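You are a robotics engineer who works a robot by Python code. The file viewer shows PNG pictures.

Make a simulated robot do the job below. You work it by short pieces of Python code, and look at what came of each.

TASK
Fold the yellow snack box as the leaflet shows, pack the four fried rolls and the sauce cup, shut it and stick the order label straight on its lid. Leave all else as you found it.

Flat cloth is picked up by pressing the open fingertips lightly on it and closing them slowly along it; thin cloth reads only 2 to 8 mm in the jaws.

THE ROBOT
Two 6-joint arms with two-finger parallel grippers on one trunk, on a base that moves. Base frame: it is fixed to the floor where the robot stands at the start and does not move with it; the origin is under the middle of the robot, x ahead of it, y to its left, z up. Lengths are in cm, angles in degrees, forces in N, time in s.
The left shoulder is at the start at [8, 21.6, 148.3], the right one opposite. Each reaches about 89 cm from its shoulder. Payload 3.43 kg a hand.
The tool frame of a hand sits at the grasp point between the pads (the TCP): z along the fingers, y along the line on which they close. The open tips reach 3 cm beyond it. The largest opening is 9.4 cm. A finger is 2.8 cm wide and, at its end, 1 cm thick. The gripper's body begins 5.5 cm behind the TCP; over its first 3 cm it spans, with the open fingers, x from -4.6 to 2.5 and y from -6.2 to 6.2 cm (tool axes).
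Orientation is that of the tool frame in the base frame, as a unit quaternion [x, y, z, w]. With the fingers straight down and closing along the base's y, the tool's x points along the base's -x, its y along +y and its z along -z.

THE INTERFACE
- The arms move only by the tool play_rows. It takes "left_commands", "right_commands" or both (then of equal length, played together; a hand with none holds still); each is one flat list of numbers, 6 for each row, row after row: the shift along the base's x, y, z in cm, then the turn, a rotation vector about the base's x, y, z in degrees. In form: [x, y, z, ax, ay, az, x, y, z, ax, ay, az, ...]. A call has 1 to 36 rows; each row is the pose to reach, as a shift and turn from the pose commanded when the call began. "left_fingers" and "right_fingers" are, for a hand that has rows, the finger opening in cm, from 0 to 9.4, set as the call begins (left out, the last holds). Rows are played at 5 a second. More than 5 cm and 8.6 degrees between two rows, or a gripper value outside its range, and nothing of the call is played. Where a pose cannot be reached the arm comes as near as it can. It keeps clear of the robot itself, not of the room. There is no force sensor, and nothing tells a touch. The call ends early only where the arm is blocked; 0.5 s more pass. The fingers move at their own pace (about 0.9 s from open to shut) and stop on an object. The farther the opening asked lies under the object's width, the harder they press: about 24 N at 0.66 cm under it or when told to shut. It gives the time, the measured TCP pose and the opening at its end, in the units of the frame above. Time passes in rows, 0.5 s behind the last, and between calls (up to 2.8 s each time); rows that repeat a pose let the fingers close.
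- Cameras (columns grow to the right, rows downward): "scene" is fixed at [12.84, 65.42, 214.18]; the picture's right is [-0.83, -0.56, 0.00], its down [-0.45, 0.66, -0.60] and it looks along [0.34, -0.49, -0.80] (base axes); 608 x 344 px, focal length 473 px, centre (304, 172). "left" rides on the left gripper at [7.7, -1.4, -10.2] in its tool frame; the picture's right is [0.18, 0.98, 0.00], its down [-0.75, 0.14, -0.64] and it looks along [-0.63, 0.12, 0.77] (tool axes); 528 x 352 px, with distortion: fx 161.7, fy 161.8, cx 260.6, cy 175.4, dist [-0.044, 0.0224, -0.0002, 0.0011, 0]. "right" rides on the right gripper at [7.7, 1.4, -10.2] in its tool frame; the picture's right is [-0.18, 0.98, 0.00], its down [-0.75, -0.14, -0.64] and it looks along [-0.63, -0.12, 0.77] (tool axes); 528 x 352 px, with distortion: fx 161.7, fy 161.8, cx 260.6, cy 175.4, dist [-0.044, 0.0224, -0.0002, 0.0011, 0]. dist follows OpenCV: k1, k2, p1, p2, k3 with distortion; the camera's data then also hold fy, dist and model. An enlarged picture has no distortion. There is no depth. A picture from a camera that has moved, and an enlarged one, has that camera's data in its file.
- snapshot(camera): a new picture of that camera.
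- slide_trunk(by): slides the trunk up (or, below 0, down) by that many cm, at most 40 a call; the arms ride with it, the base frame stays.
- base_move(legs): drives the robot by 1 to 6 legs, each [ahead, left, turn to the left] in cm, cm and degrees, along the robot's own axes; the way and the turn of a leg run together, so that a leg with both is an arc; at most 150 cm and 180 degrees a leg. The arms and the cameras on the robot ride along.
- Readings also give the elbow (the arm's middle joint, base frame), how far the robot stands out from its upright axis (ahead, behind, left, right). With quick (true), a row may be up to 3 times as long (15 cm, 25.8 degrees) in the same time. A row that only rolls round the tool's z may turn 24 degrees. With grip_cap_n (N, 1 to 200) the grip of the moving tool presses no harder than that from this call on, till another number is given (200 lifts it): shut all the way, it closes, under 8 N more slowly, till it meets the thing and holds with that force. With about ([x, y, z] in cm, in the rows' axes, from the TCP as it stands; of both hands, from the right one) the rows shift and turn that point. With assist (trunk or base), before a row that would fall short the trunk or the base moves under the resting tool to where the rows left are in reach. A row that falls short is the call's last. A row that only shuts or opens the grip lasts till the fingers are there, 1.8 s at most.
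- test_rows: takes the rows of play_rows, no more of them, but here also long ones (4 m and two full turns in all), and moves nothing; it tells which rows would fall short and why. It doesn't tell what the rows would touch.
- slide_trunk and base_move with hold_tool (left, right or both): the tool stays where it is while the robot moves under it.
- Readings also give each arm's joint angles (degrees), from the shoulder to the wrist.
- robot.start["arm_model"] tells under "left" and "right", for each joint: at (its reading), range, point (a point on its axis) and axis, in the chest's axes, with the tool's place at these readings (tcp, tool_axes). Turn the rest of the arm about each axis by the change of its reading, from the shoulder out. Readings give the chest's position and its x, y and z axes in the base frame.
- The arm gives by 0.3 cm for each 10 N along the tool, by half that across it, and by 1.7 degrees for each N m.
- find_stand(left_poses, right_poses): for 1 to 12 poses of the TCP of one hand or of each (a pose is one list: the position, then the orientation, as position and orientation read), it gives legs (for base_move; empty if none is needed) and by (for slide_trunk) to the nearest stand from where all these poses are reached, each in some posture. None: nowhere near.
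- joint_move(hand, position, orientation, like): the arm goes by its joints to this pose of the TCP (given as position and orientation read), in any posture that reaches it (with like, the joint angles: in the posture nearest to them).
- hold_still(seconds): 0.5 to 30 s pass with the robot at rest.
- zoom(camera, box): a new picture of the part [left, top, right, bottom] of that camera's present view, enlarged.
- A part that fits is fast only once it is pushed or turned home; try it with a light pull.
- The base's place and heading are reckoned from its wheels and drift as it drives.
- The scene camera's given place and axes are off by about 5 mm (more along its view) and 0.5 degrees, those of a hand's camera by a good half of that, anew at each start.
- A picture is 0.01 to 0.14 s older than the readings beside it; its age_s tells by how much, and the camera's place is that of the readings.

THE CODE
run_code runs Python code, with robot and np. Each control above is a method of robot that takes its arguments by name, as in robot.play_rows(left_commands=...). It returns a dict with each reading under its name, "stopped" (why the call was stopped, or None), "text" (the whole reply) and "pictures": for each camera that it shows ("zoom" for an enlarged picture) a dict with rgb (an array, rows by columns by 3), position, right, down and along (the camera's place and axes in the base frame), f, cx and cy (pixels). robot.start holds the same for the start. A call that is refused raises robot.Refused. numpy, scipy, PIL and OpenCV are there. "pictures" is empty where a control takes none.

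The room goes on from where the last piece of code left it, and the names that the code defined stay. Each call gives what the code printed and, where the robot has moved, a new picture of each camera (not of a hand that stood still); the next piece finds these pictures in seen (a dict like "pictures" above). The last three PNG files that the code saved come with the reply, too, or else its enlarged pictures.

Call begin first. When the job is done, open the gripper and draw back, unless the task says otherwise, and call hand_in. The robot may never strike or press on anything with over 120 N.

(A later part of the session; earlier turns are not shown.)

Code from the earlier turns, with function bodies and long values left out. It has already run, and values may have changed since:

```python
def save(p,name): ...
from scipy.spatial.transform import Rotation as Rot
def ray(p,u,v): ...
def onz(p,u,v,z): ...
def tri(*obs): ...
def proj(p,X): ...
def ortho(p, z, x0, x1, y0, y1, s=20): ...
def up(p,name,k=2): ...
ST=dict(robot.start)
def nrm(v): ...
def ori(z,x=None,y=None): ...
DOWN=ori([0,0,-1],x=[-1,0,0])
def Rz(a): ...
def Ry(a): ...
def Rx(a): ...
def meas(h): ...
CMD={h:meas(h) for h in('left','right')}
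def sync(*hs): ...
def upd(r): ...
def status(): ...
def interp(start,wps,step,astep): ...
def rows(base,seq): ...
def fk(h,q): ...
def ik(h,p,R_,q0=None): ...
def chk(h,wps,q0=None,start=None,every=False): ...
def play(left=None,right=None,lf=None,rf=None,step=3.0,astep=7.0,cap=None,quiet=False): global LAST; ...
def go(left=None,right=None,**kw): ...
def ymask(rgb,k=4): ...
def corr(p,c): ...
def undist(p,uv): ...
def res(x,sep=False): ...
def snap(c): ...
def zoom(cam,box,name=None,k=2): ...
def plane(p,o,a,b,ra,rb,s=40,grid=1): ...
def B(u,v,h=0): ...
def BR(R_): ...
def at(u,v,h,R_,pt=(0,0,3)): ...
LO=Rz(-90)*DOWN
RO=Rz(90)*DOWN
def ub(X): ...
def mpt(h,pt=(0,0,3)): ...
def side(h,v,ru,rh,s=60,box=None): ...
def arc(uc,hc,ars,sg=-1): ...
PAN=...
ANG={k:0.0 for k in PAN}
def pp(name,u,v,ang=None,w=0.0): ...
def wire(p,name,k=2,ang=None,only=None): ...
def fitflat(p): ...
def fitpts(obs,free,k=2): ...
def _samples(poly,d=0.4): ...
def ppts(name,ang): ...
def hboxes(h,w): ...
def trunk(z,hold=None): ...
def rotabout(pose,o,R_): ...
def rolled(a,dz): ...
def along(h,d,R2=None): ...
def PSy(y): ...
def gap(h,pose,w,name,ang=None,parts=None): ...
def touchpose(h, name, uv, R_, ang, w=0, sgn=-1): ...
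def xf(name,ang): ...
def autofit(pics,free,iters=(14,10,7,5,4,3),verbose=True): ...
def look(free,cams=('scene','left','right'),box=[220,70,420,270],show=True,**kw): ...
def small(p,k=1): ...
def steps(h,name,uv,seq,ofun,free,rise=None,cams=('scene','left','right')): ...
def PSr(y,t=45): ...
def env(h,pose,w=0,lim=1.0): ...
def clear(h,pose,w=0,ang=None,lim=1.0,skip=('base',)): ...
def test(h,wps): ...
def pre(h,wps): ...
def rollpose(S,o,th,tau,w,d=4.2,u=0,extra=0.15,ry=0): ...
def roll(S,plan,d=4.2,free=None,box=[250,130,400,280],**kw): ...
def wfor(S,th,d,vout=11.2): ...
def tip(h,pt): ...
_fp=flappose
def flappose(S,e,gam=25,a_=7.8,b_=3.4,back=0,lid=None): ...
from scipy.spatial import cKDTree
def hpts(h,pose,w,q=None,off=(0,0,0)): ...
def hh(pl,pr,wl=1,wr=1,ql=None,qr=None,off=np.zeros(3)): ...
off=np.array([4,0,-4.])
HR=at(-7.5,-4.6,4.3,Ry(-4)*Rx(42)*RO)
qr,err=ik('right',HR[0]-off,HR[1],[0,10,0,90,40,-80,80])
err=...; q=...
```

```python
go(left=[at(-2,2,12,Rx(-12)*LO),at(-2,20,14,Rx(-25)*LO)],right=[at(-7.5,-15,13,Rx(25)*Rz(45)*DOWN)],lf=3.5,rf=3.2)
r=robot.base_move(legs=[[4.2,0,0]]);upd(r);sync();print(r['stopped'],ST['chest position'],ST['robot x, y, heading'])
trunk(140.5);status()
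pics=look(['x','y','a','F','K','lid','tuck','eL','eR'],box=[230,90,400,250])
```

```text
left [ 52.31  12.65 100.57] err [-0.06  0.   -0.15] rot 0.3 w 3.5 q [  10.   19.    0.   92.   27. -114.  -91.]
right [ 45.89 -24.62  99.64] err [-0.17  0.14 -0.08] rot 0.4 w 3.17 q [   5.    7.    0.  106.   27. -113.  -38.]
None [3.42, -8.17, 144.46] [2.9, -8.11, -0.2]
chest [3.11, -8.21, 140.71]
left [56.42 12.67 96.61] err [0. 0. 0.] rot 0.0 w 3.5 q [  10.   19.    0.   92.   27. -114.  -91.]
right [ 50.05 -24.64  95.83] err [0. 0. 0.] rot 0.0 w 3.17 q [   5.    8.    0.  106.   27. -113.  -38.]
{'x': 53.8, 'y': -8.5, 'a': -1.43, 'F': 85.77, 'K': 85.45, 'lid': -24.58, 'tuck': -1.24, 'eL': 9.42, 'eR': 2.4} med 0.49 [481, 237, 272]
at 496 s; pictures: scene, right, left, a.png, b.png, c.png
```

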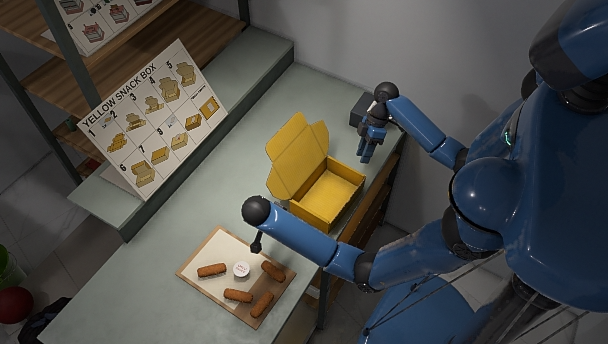

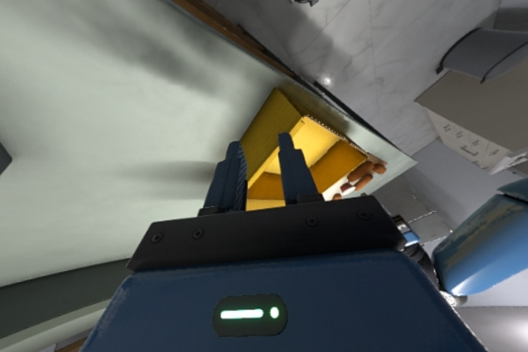

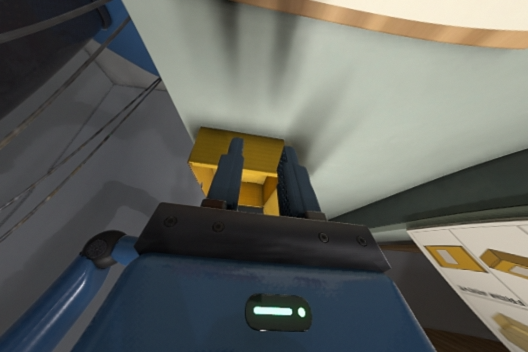

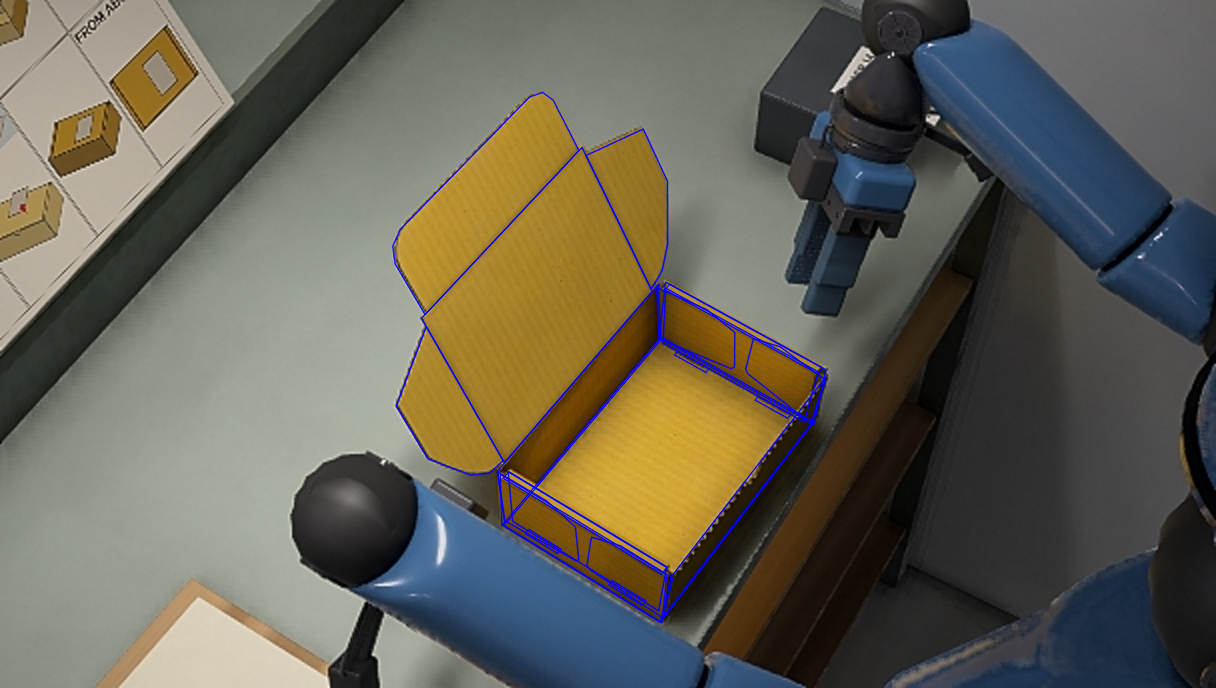

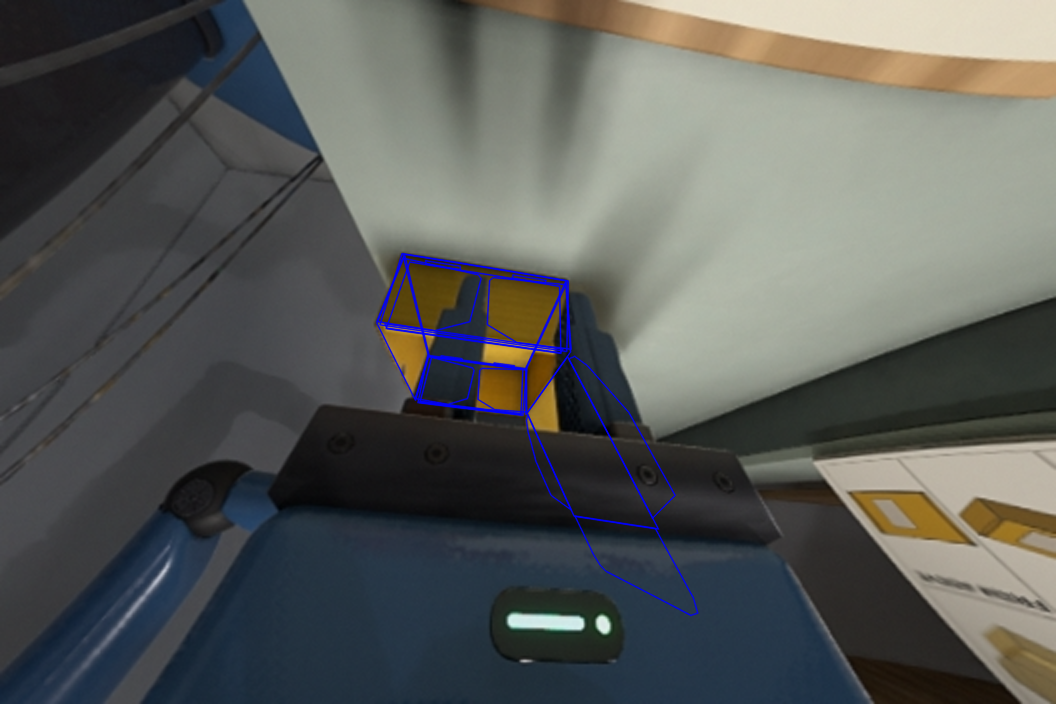

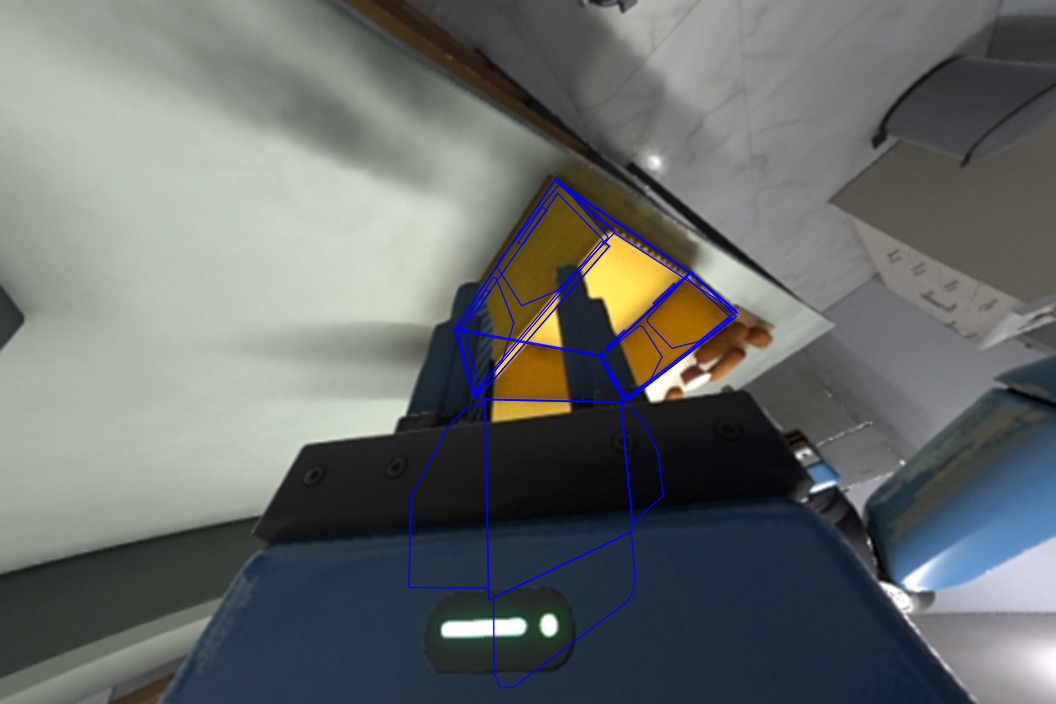

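```python
RH=Ry(-4)*Rx(42)*RO
HR=at(-7.42,-4.5,4.3,RH)
def bk(pose,d): return (pose[0]-pose[1].apply([0,0,d]),pose[1])
x5,_=flappose('L',ANG['eL'],22,back=5.5)
def pathclear(h,wps,w,ang=None,lim=1.0):
    if isinstance(wps,tuple): wps=[wps]
    for P in interp(CMD[h],wps,1.5,5):
        c=clear(h,P,w,ang,lim)
        if c: print(h,P[0],c)
pathclear('right',[at(-7.9,-12,12,RH),HR],3.2);pathclear('left',[x5],3.5)
go(right=[at(-7.9,-11.5,12,RH)],left=[x5])
go(right=[HR],step=1.5)
pics=look(['x','y','a','F','K','lid','tuck','eL','eR'],box=[230,90,400,250])
```

```text
right [ 45.73 -18.56  94.37] ['tip-/sR 0.9', 'tip-/iR 0.9']
right [ 45.81 -17.62  93.41] ['tip-/sR 1.0', 'tip-/iR 1.0']
right [ 45.89 -16.69  92.45] ['fin-/sR 0.9', 'fin-/iR 0.9']
right [ 45.98 -15.75  91.49] ['fin-/sR 1.0', 'fin-/iR 1.0']
left [ 65.72  12.02 101.57] err [0.03 0.03 0.15] rot 0.2 w 3.5 q [  17.   43.    0.   41.   63. -107.  -73.]
right [ 45.46 -21.79  98.18] err [ 0.06  0.01 -0.04] rot 0.3 w 3.17 q [  10.   -1.    0.  114.   45. -110.  -82.]
left [ 65.72  12.02 101.55] err [0.03 0.03 0.13] rot 0.1 w 3.5 q [  17.   43.    0.   41.   63. -107.  -73.]
right [ 46.09 -14.79  90.4 ] err [ 0.03  0.03 -0.12] rot 0.3 w 3.17 q [ -2.  -3.   0. 102.  42. -92. -84.]
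{'x': 53.73, 'y': -8.43, 'a': -1.55, 'F': 86.81, 'K': 84.18, 'lid': -22.25, 'tuck': -3.01, 'eL': 8.28, 'eR': 1.2} med 0.51 [421, 263, 238]
at 501 s; pictures: scene, right, left, a.png, b.png, c.png
```

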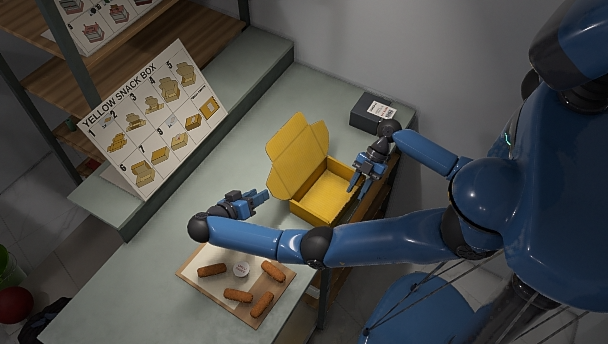

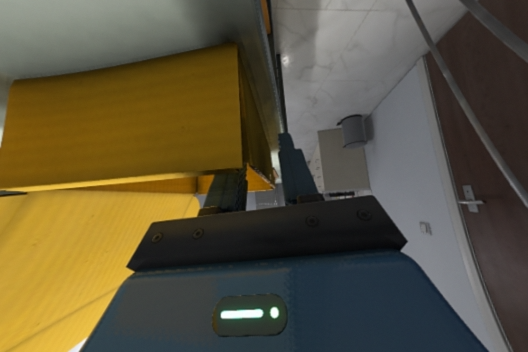

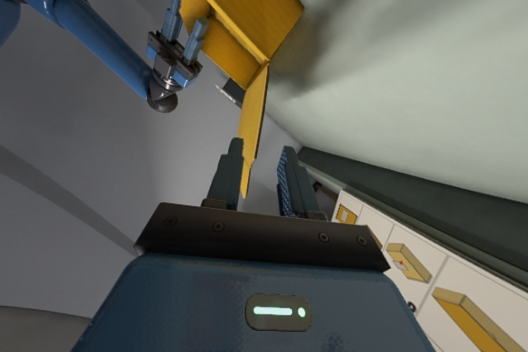

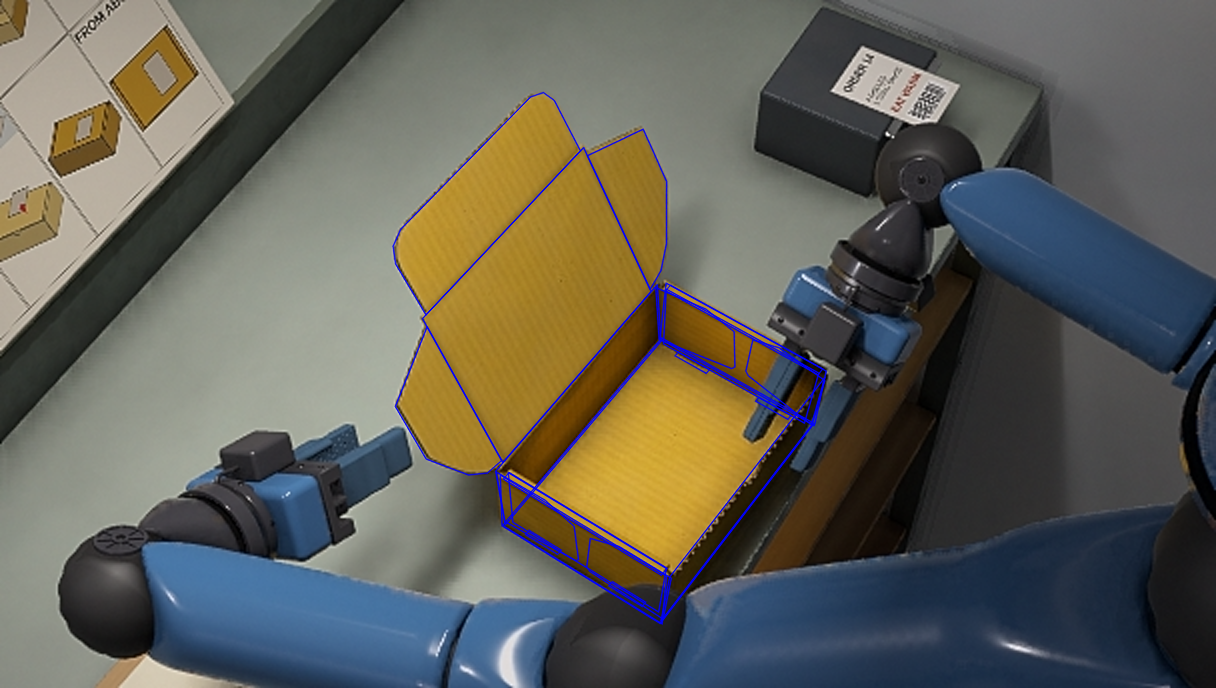

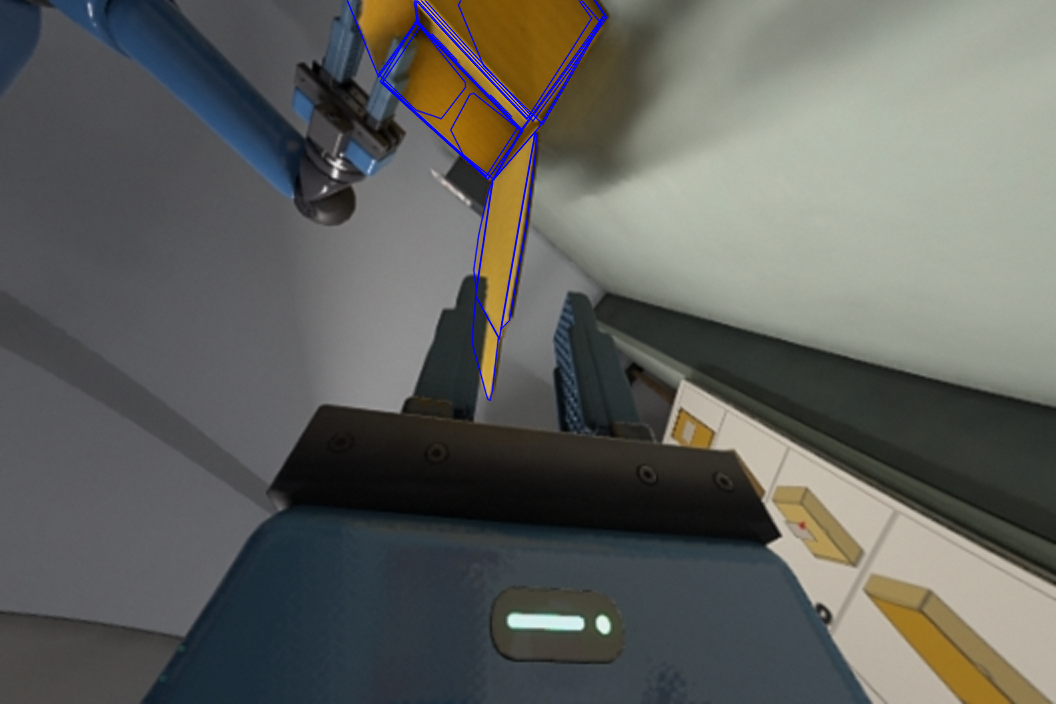

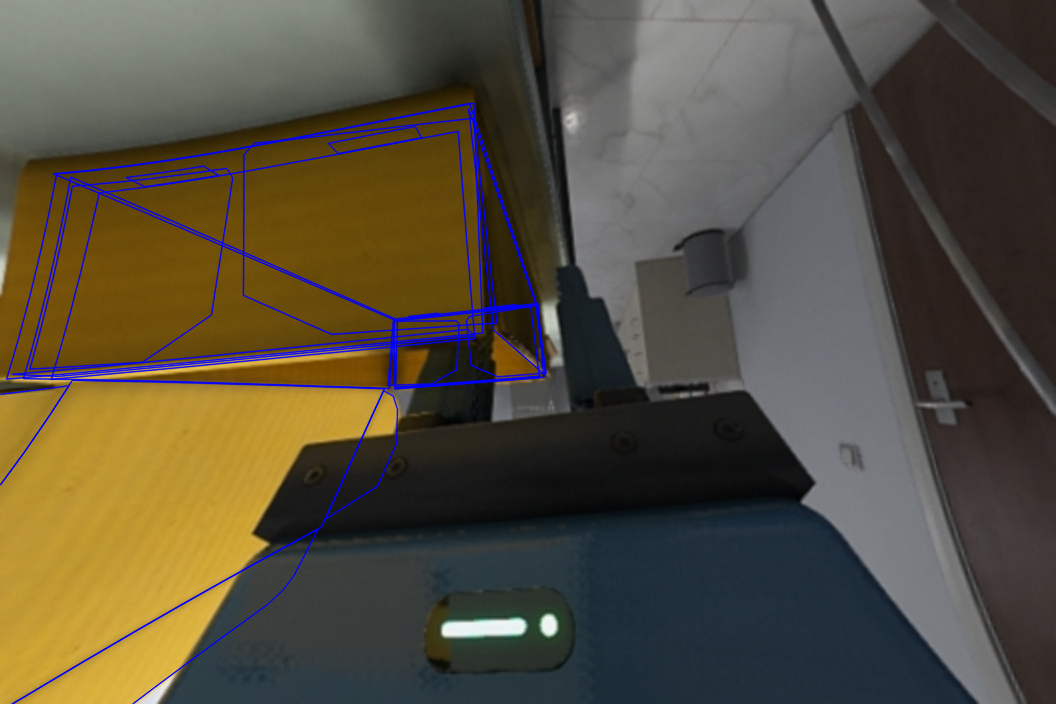

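```python
go(right=[HR]*5,rf=0,cap=16)
ANG.update(K=85,lid=-23.3)
x0,_=flappose('L',8.5,22)
go(left=[x0],step=1.5,quiet=True)
p=zoom('left',[180,60,350,220],'a.png')
go(left=[x0]*5,lf=0,cap=10)
pics=look(['x','y','a','K','lid','tuck','eL','eR'],box=[230,90,400,250],show=False);wire(pics[0],'b.png');wire(pics[1],'c.png')
```

```text
left [ 65.7   12.02 101.56] err [0.01 0.03 0.14] rot 0.1 w 3.5 q [  17.   43.    0.   41.   63. -107.  -73.]
right [ 46.12 -14.8   90.4 ] err [ 0.06  0.02 -0.12] rot 0.2 w 0.68 q [ -2.  -3.   0. 102.  42. -92. -84.]
left [65.36  7.14 99.23] err [0.09 0.12 0.02] rot 0.4 w 0.64 q [  13.   40.    0.   42.   64. -103.  -74.]
right [ 46.14 -14.79  90.4 ] err [ 0.08  0.03 -0.12] rot 0.2 w 0.68 q [ -2.  -3.   0. 102.  42. -92. -84.]
{'x': 53.9, 'y': -8.48, 'a': -2.16, 'K': 85.1, 'lid': -24.23, 'tuck': -1.0, 'eL': 6.81, 'eR': -0.49} med 0.52 [373, 249, 167]
at 508 s; pictures: scene, right, left, a.png, b.png, c.png
```

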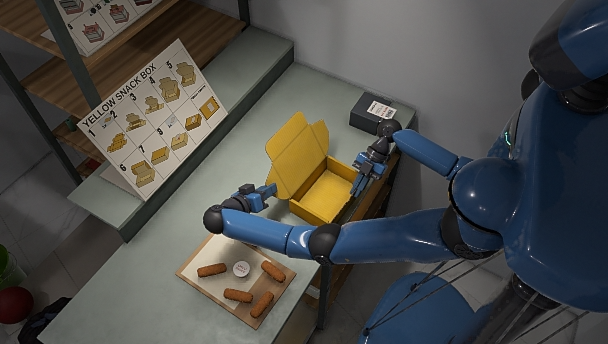

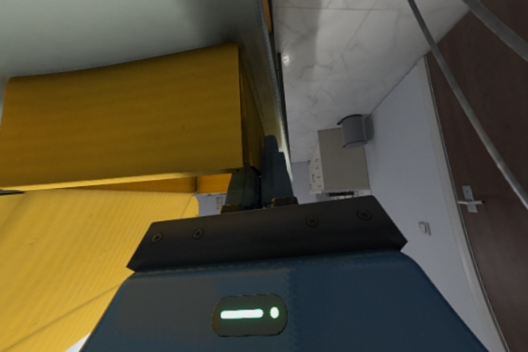

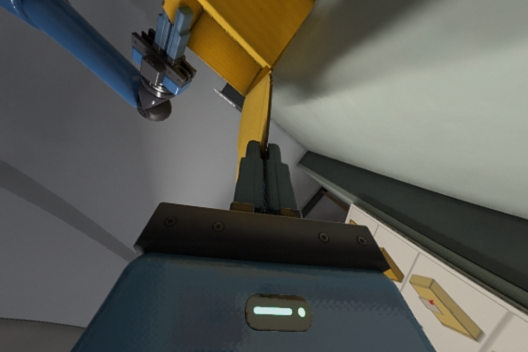

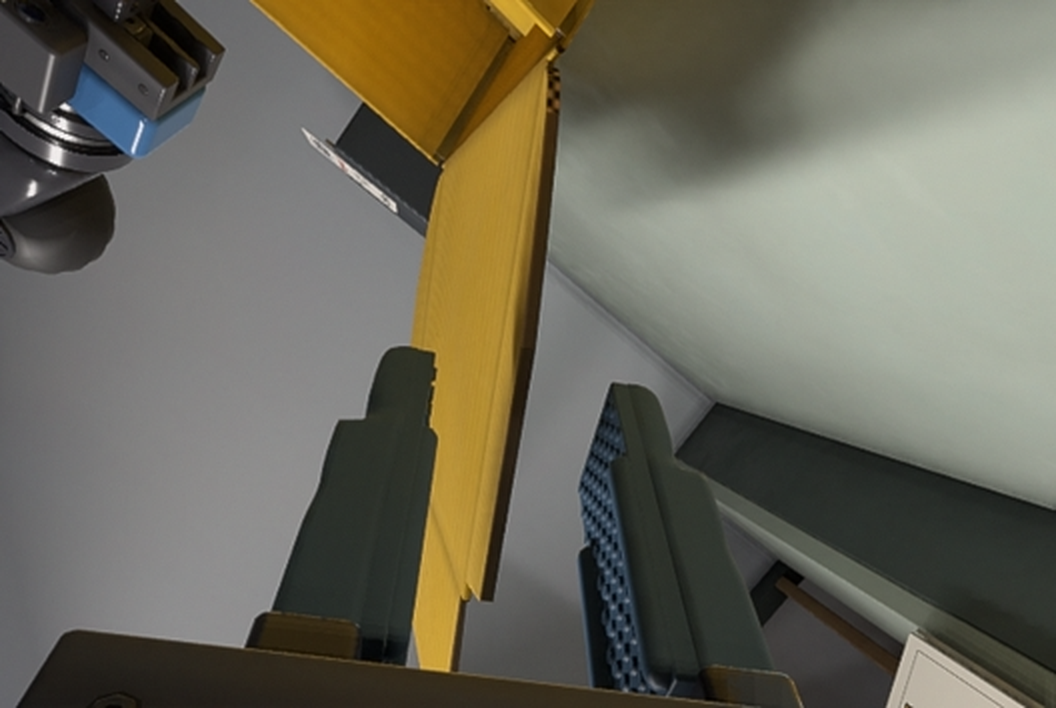

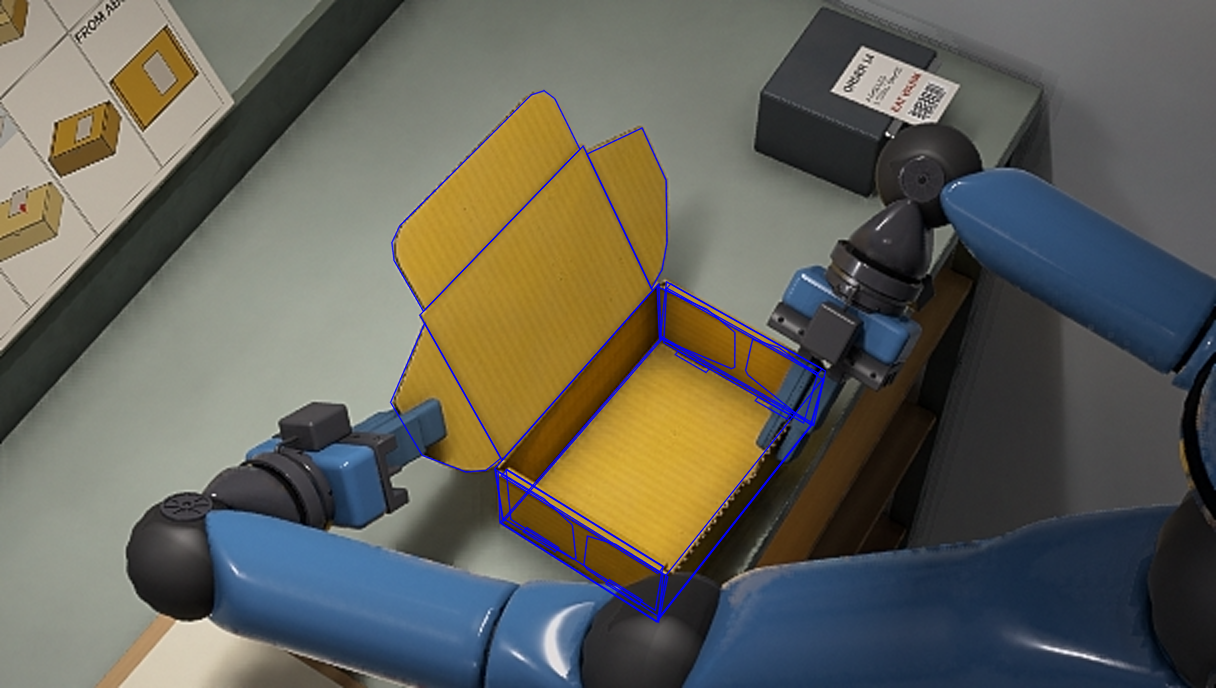

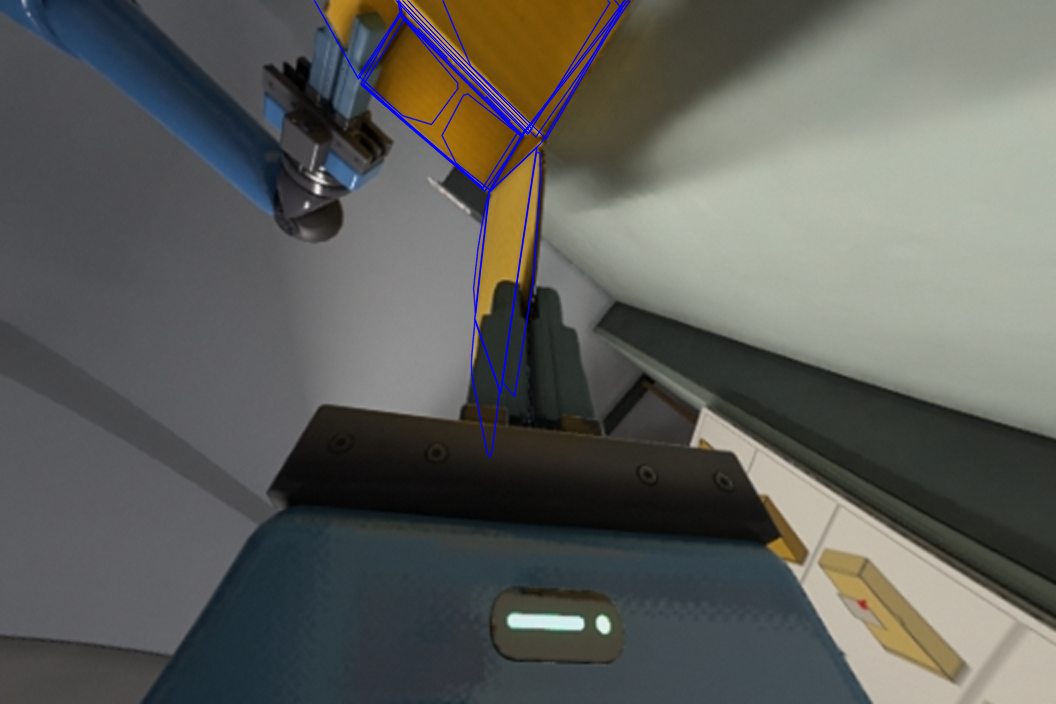

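```python
def crease(name):
    par,pt,ax,_=PAN[name];o=B(*pp(par,pt[0] if ax[0]==0 else 21,pt[1]));o2=B(*pp(par,(pt[0] if ax[0]==0 else 21)+ax[0],pt[1]+ax[1]));return o,(o2-o)/np.linalg.norm(o2-o)
def swing(h,name,to,stepdeg=5,**kw):
    o,ax=CRZ;d=to-ANG[name];n=max(1,int(abs(d)/stepdeg+.99))
    go(**{h:[rotabout(CMD[h],o,Rot.from_rotvec(ax*np.radians(d*i/n))) for i in range(1,n+1)]},**kw);ANG[name]=to
ANG['eL']=8;CRZ=crease('eL');print(CRZ)
for to in(50,90):
    swing('left','eL',to)
    pics=look(['x','y','a','K','lid','tuck','eR'],box=[230,90,400,250],show=False);wire(pics[0],'a.png' if to==50 else 'b.png')
wire(pics[1],'c.png')
```

```text
(array([65.37,  0.74, 97.08]), array([ 0.49, -0.02,  0.87]))
left [ 61.84   4.83 101.14] err [0.03 0.18 0.05] rot 0.2 w 0.64 q [  5.  12.   0. 100.  40. -85. -29.]
right [ 46.09 -14.84  90.4 ] err [ 0.03 -0.02 -0.12] rot 0.2 w 0.68 q [ -2.  -3.   0. 102.  42. -91. -84.]
{'x': 53.93, 'y': -8.62, 'a': -3.08, 'K': 85.21, 'lid': -22.55, 'tuck': -0.37, 'eR': 1.69} med 0.51 [292, 249, 176]
left [ 60.6    0.47 101.99] err [ 0.01 -0.01  0.31] rot 0.4 w 0.57 q [-19.   9.   0. 111. -12. -82.  15.]
right [ 46.09 -14.82  90.42] err [ 0.03 -0.   -0.1 ] rot 0.2 w 0.68 q [ -2.  -3.   0. 102.  42. -91. -84.]
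{'x': 53.87, 'y': -8.76, 'a': -3.29, 'K': 84.86, 'lid': -23.99, 'tuck': -3.37, 'eR': -0.17} med 0.44 [333, 104, 186]
at 512 s; pictures: scene, left, a.png, b.png, c.png
```

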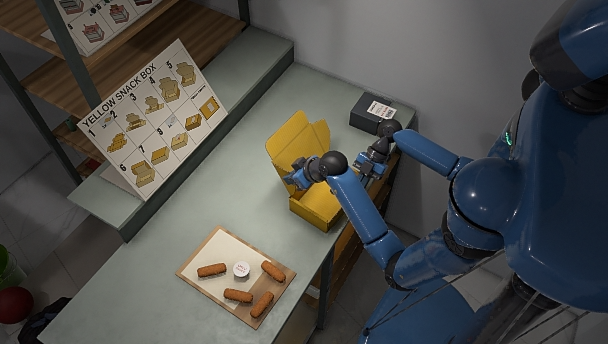

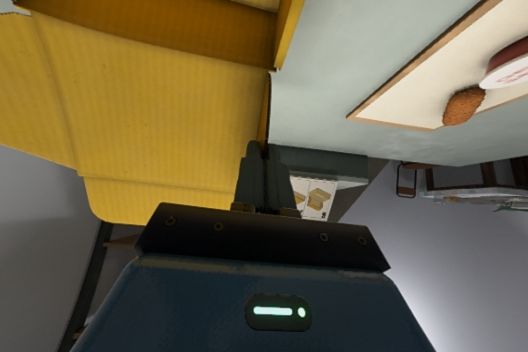

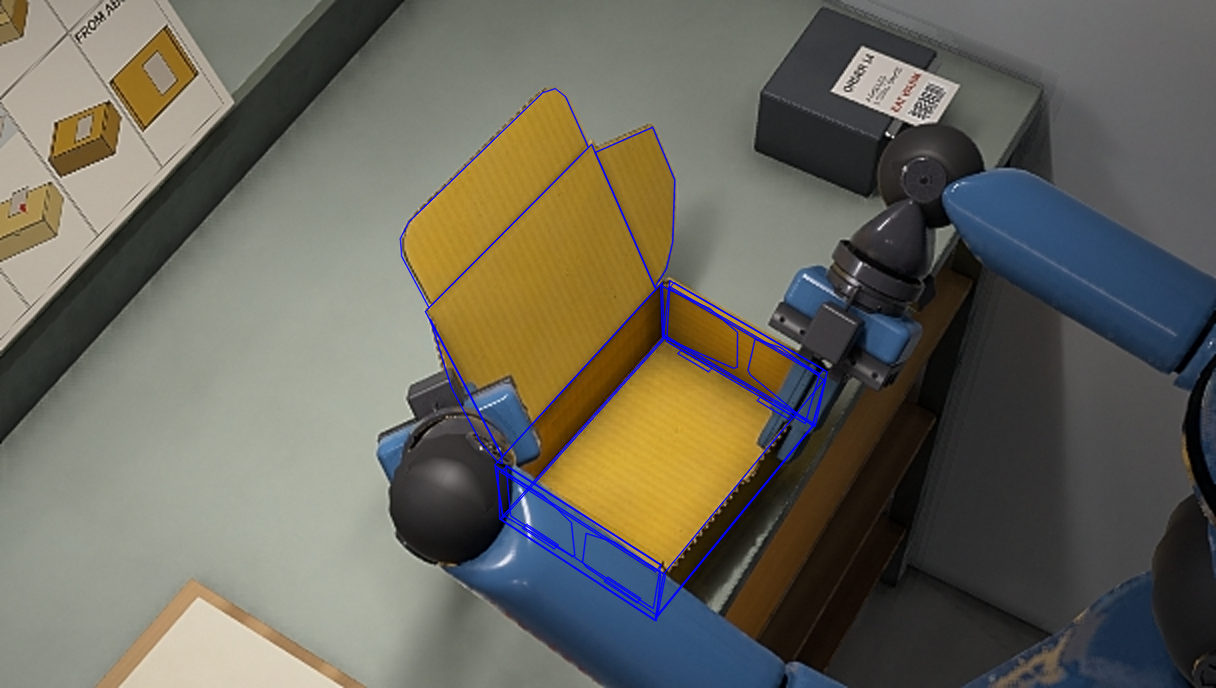

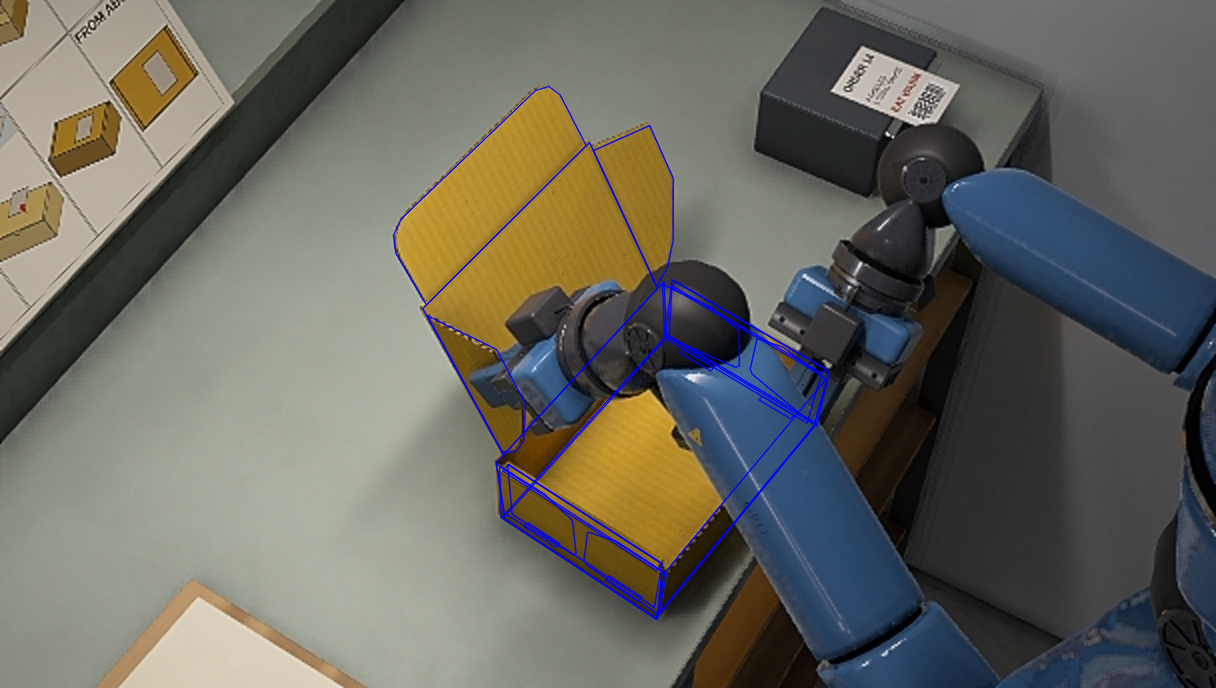

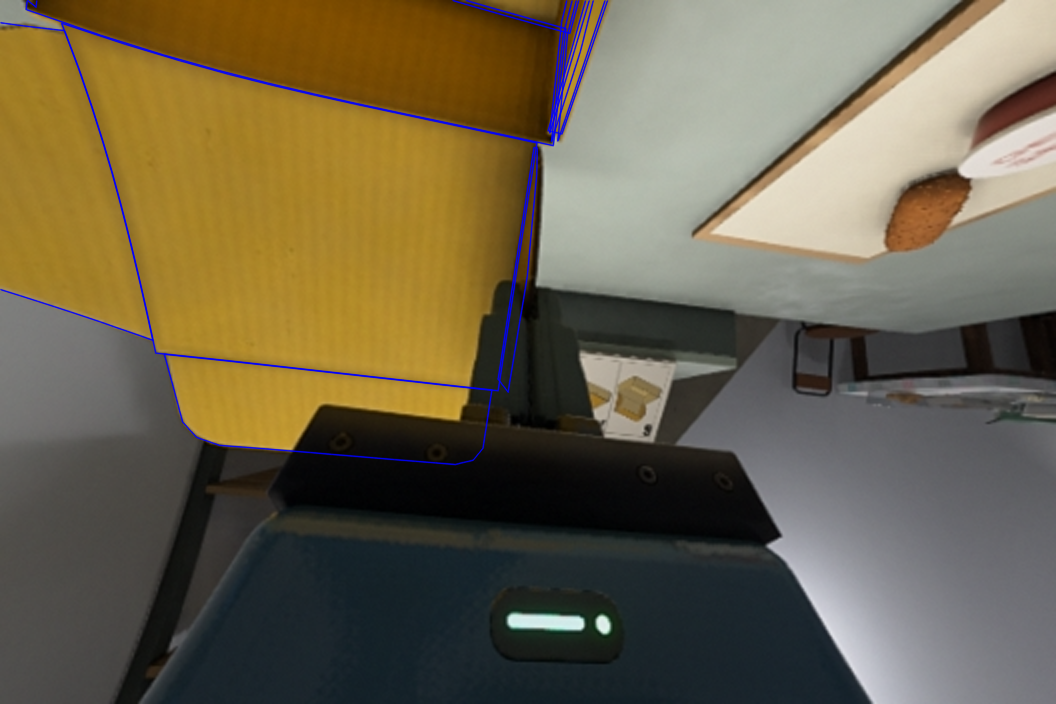

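```python
go(left=(CMD['left'][0]+[0.05,0,0.2],CMD['left'][1]),quiet=True)
CRZ=crease('eL')
swing('left','eL',110);swing('left','eL',126,stepdeg=4)
pics=look(['x','y','a','K','lid','eR'],box=[230,90,400,250],show=False);wire(pics[1],'a.png')
swing('left','eL',88,stepdeg=6)
go(left=[CMD['left']]*3,lf=3.5)
go(left=[bk(CMD['left'],5)],step=1.5)
pics=look(['x','y','a','K','lid','tuck','eR','eL'],box=[230,90,400,250],show=False);wire(pics[0],'b.png');wire(pics[1],'c.png')
```

```text
left [ 61.07  -1.96 101.78] err [ 0.2  -0.16  0.1 ] rot 0.6 w 0.27 q [-30.  15.   0. 100. -35. -90.  34.]
right [ 46.13 -14.81  90.4 ] err [ 0.07  0.01 -0.12] rot 0.4 w 0.68 q [ -2.  -3.   0. 102.  42. -92. -84.]
left [ 61.59  -3.45 101.37] err [0.05 0.01 0.11] rot 0.3 w 0.26 q [-35.  23.   0.  85. -47. -97.  47.]
right [ 46.13 -14.81  90.4 ] err [ 0.07  0.01 -0.12] rot 0.4 w 0.68 q [ -2.  -3.   0. 102.  42. -92. -84.]
{'x': 53.8, 'y': -8.65, 'a': -2.47, 'K': 84.36, 'lid': -24.8, 'eR': -0.33} med 0.50 [389, 105, 179]
left [ 60.66   0.65 102.24] err [ 0.   -0.06  0.36] rot 0.6 w 0.26 q [-18.   9.   0. 111.  -9. -82.  13.]
right [ 46.09 -14.8   90.42] err [ 0.03  0.02 -0.1 ] rot 0.1 w 0.68 q [ -2.  -3.   0. 102.  42. -92. -84.]
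left [ 60.74   0.64 101.84] err [ 0.08 -0.07 -0.04] rot 0.3 w 3.46 q [-18.   9.   0. 111. -10. -81.  13.]
right [ 46.13 -14.8   90.4 ] err [ 0.07  0.02 -0.12] rot 0.4 w 0.68 q [ -2.  -3.   0. 102.  42. -92. -84.]
left [ 57.57   0.99 105.7 ] err [ 0.07  0.11 -0.05] rot 0.3 w 3.46 q [-19.   7.   0. 121. -10. -90.  12.]
right [ 46.14 -14.81  90.4 ] err [ 0.08  0.01 -0.12] rot 0.4 w 0.68 q [ -2.  -3.   0. 102.  42. -92. -84.]
{'x': 53.87, 'y': -8.67, 'a': -2.47, 'K': 84.72, 'lid': -25.59, 'tuck': -2.1, 'eR': 1.38, 'eL': 83.15} med 0.42 [333, 203, 181]
at 520 s; pictures: scene, left, a.png, b.png, c.png
```

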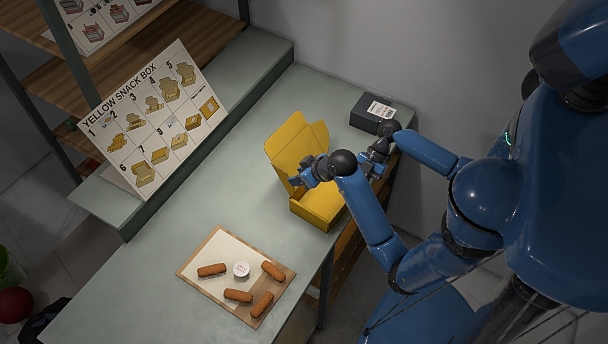

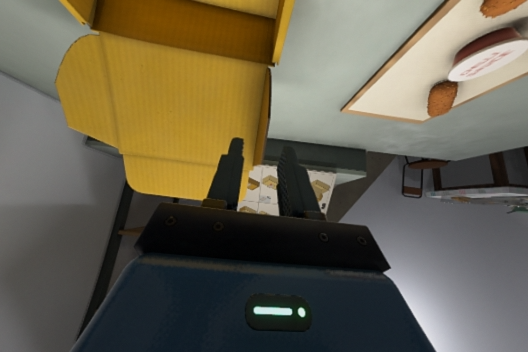

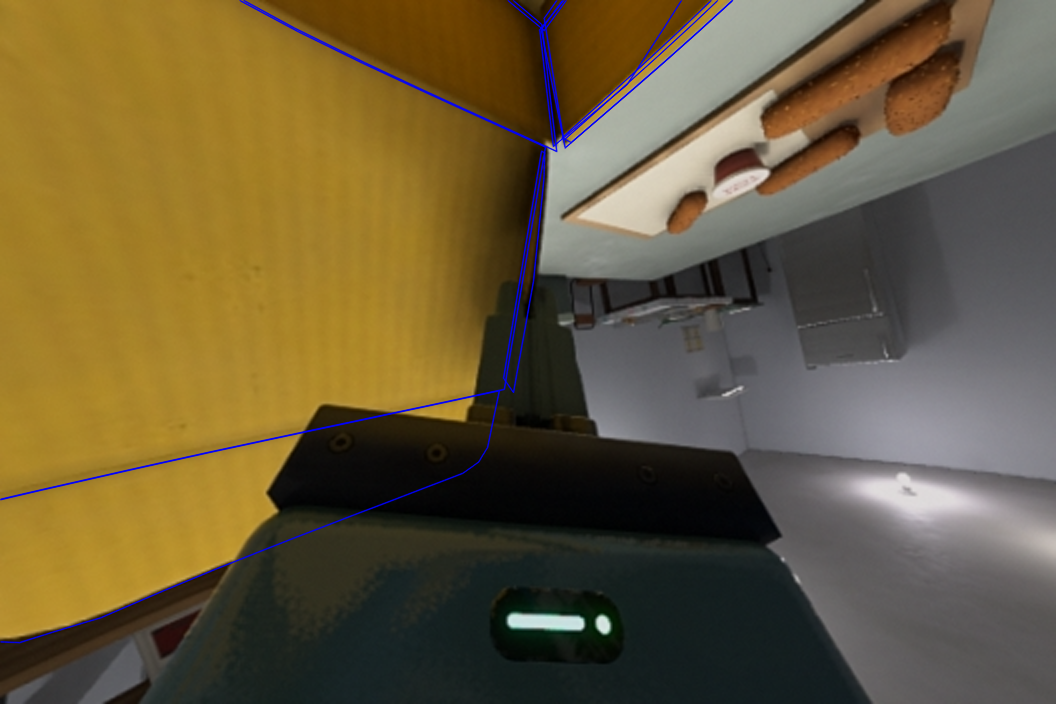

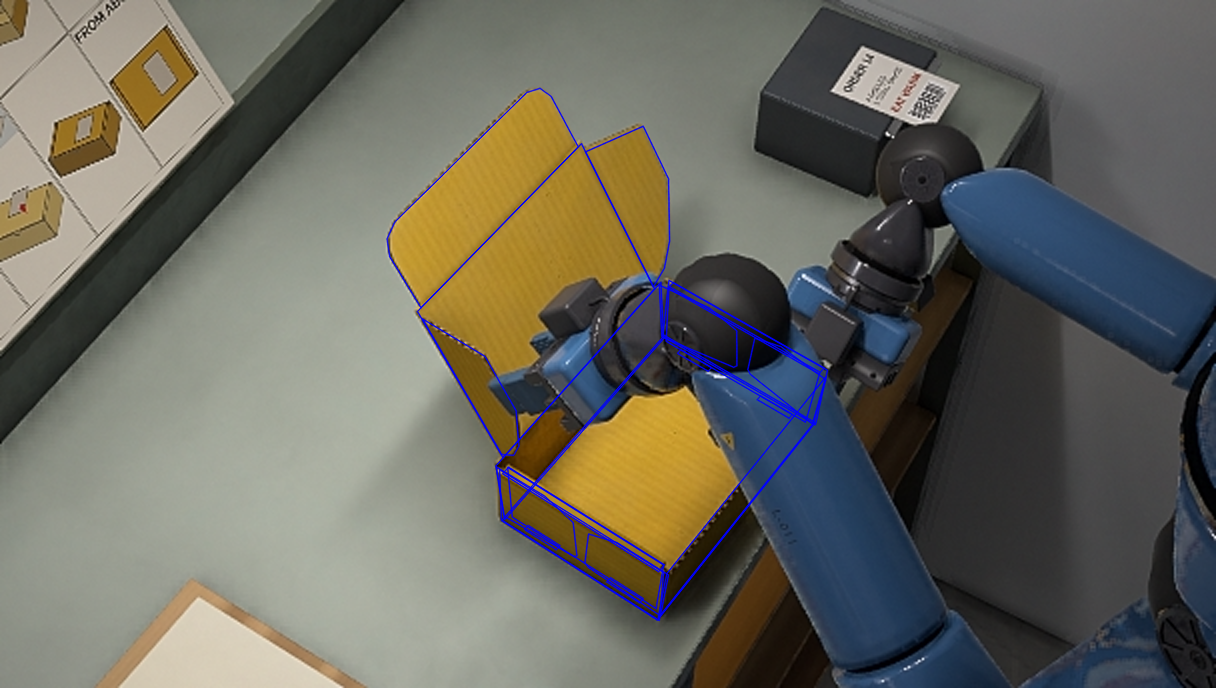

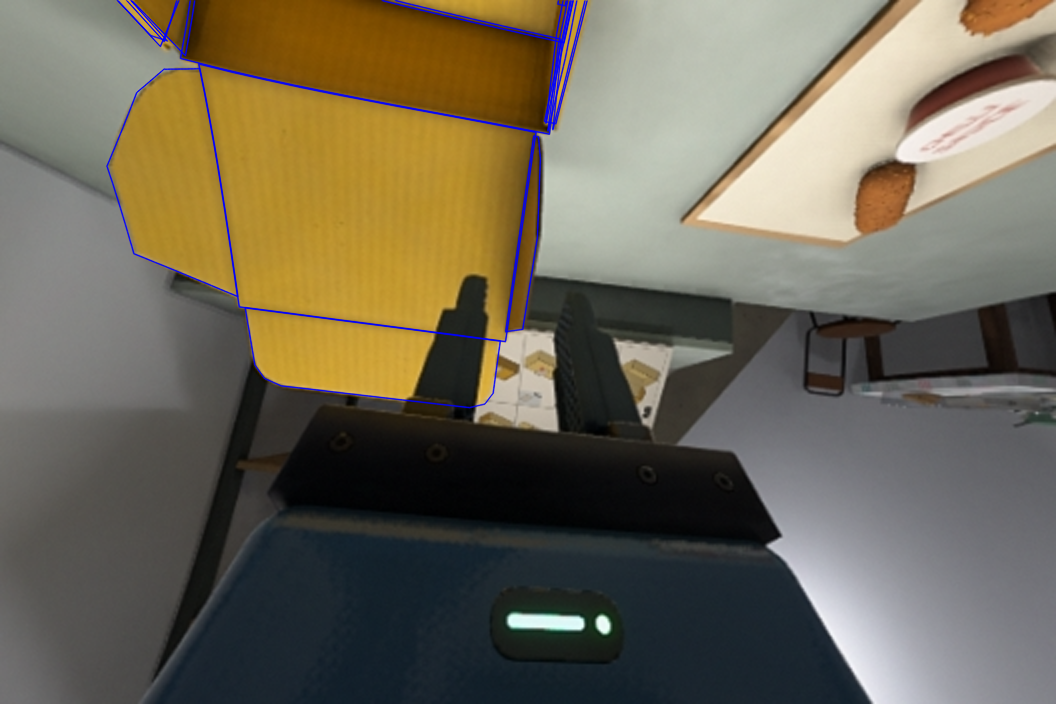

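```python
x0,_=flappose('L',ANG['eL'],22,b_=3.75)
go(left=[bk(x0,3),x0],step=1.5,quiet=True);go(left=[x0]*5,lf=0,cap=10)
CRZ=crease('eL')
swing('left','eL',133,stepdeg=4);print(hh(meas('left'),meas('right')))
pics=look(['x','y','a','K','lid','eR'],box=[230,90,400,250],show=False);wire(pics[1],'a.png')
swing('left','eL',90,stepdeg=6)
go(left=[CMD['left']]*3,lf=3.5,quiet=True)
go(left=[bk(CMD['left'],5)],step=1.5)
pics=look(['x','y','a','K','lid','tuck','eR','eL'],box=[230,90,400,250],show=False);wire(pics[0],'b.png');wire(pics[1],'c.png')
```

```text
left [ 61.08   1.41 101.89] err [ 0.03 -0.05 -0.02] rot 0.2 w 0.64 q [-14.   9.   0. 111.  -1. -82.   7.]
right [ 46.13 -14.8   90.4 ] err [ 0.07  0.02 -0.12] rot 0.4 w 0.68 q [ -2.  -3.   0. 102.  42. -92. -84.]
left [ 62.35  -3.8  101.13] err [0.06 0.03 0.1 ] rot 0.6 w 0.64 q [ -35.   28.    0.   76.  -49. -100.   52.]
right [ 46.11 -14.8   90.4 ] err [ 0.05  0.02 -0.12] rot 0.4 w 0.68 q [ -2.  -3.   0. 102.  42. -91. -84.]
[np.float64(3.5)]
{'x': 53.89, 'y': -8.66, 'a': -2.65, 'K': 85.69, 'lid': -27.05, 'eR': -0.88} med 0.47 [411, 113, 177]
left [ 61.11   0.68 102.03] err [ 0.13 -0.01  0.1 ] rot 0.2 w 0.64 q [-18.  10.   0. 110.  -9. -84.  14.]
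right [ 46.14 -14.78  90.4 ] err [ 0.08  0.04 -0.12] rot 0.4 w 0.68 q [ -2.  -3.   0. 102.  42. -91. -84.]
left [ 58.07   0.89 105.92] err [0.11 0.07 0.  ] rot 0.2 w 3.53 q [-19.   9.   0. 119. -10. -92.  13.]
right [ 46.13 -14.81  90.4 ] err [ 0.07  0.01 -0.12] rot 0.4 w 0.68 q [ -2.  -3.   0. 102.  42. -92. -84.]
{'x': 53.88, 'y': -8.71, 'a': -2.73, 'K': 85.13, 'lid': -26.19, 'tuck': -1.41, 'eR': 1.43, 'eL': 85.92} med 0.49 [327, 197, 183]
at 532 s; pictures: scene, left, a.png, b.png, c.png
```

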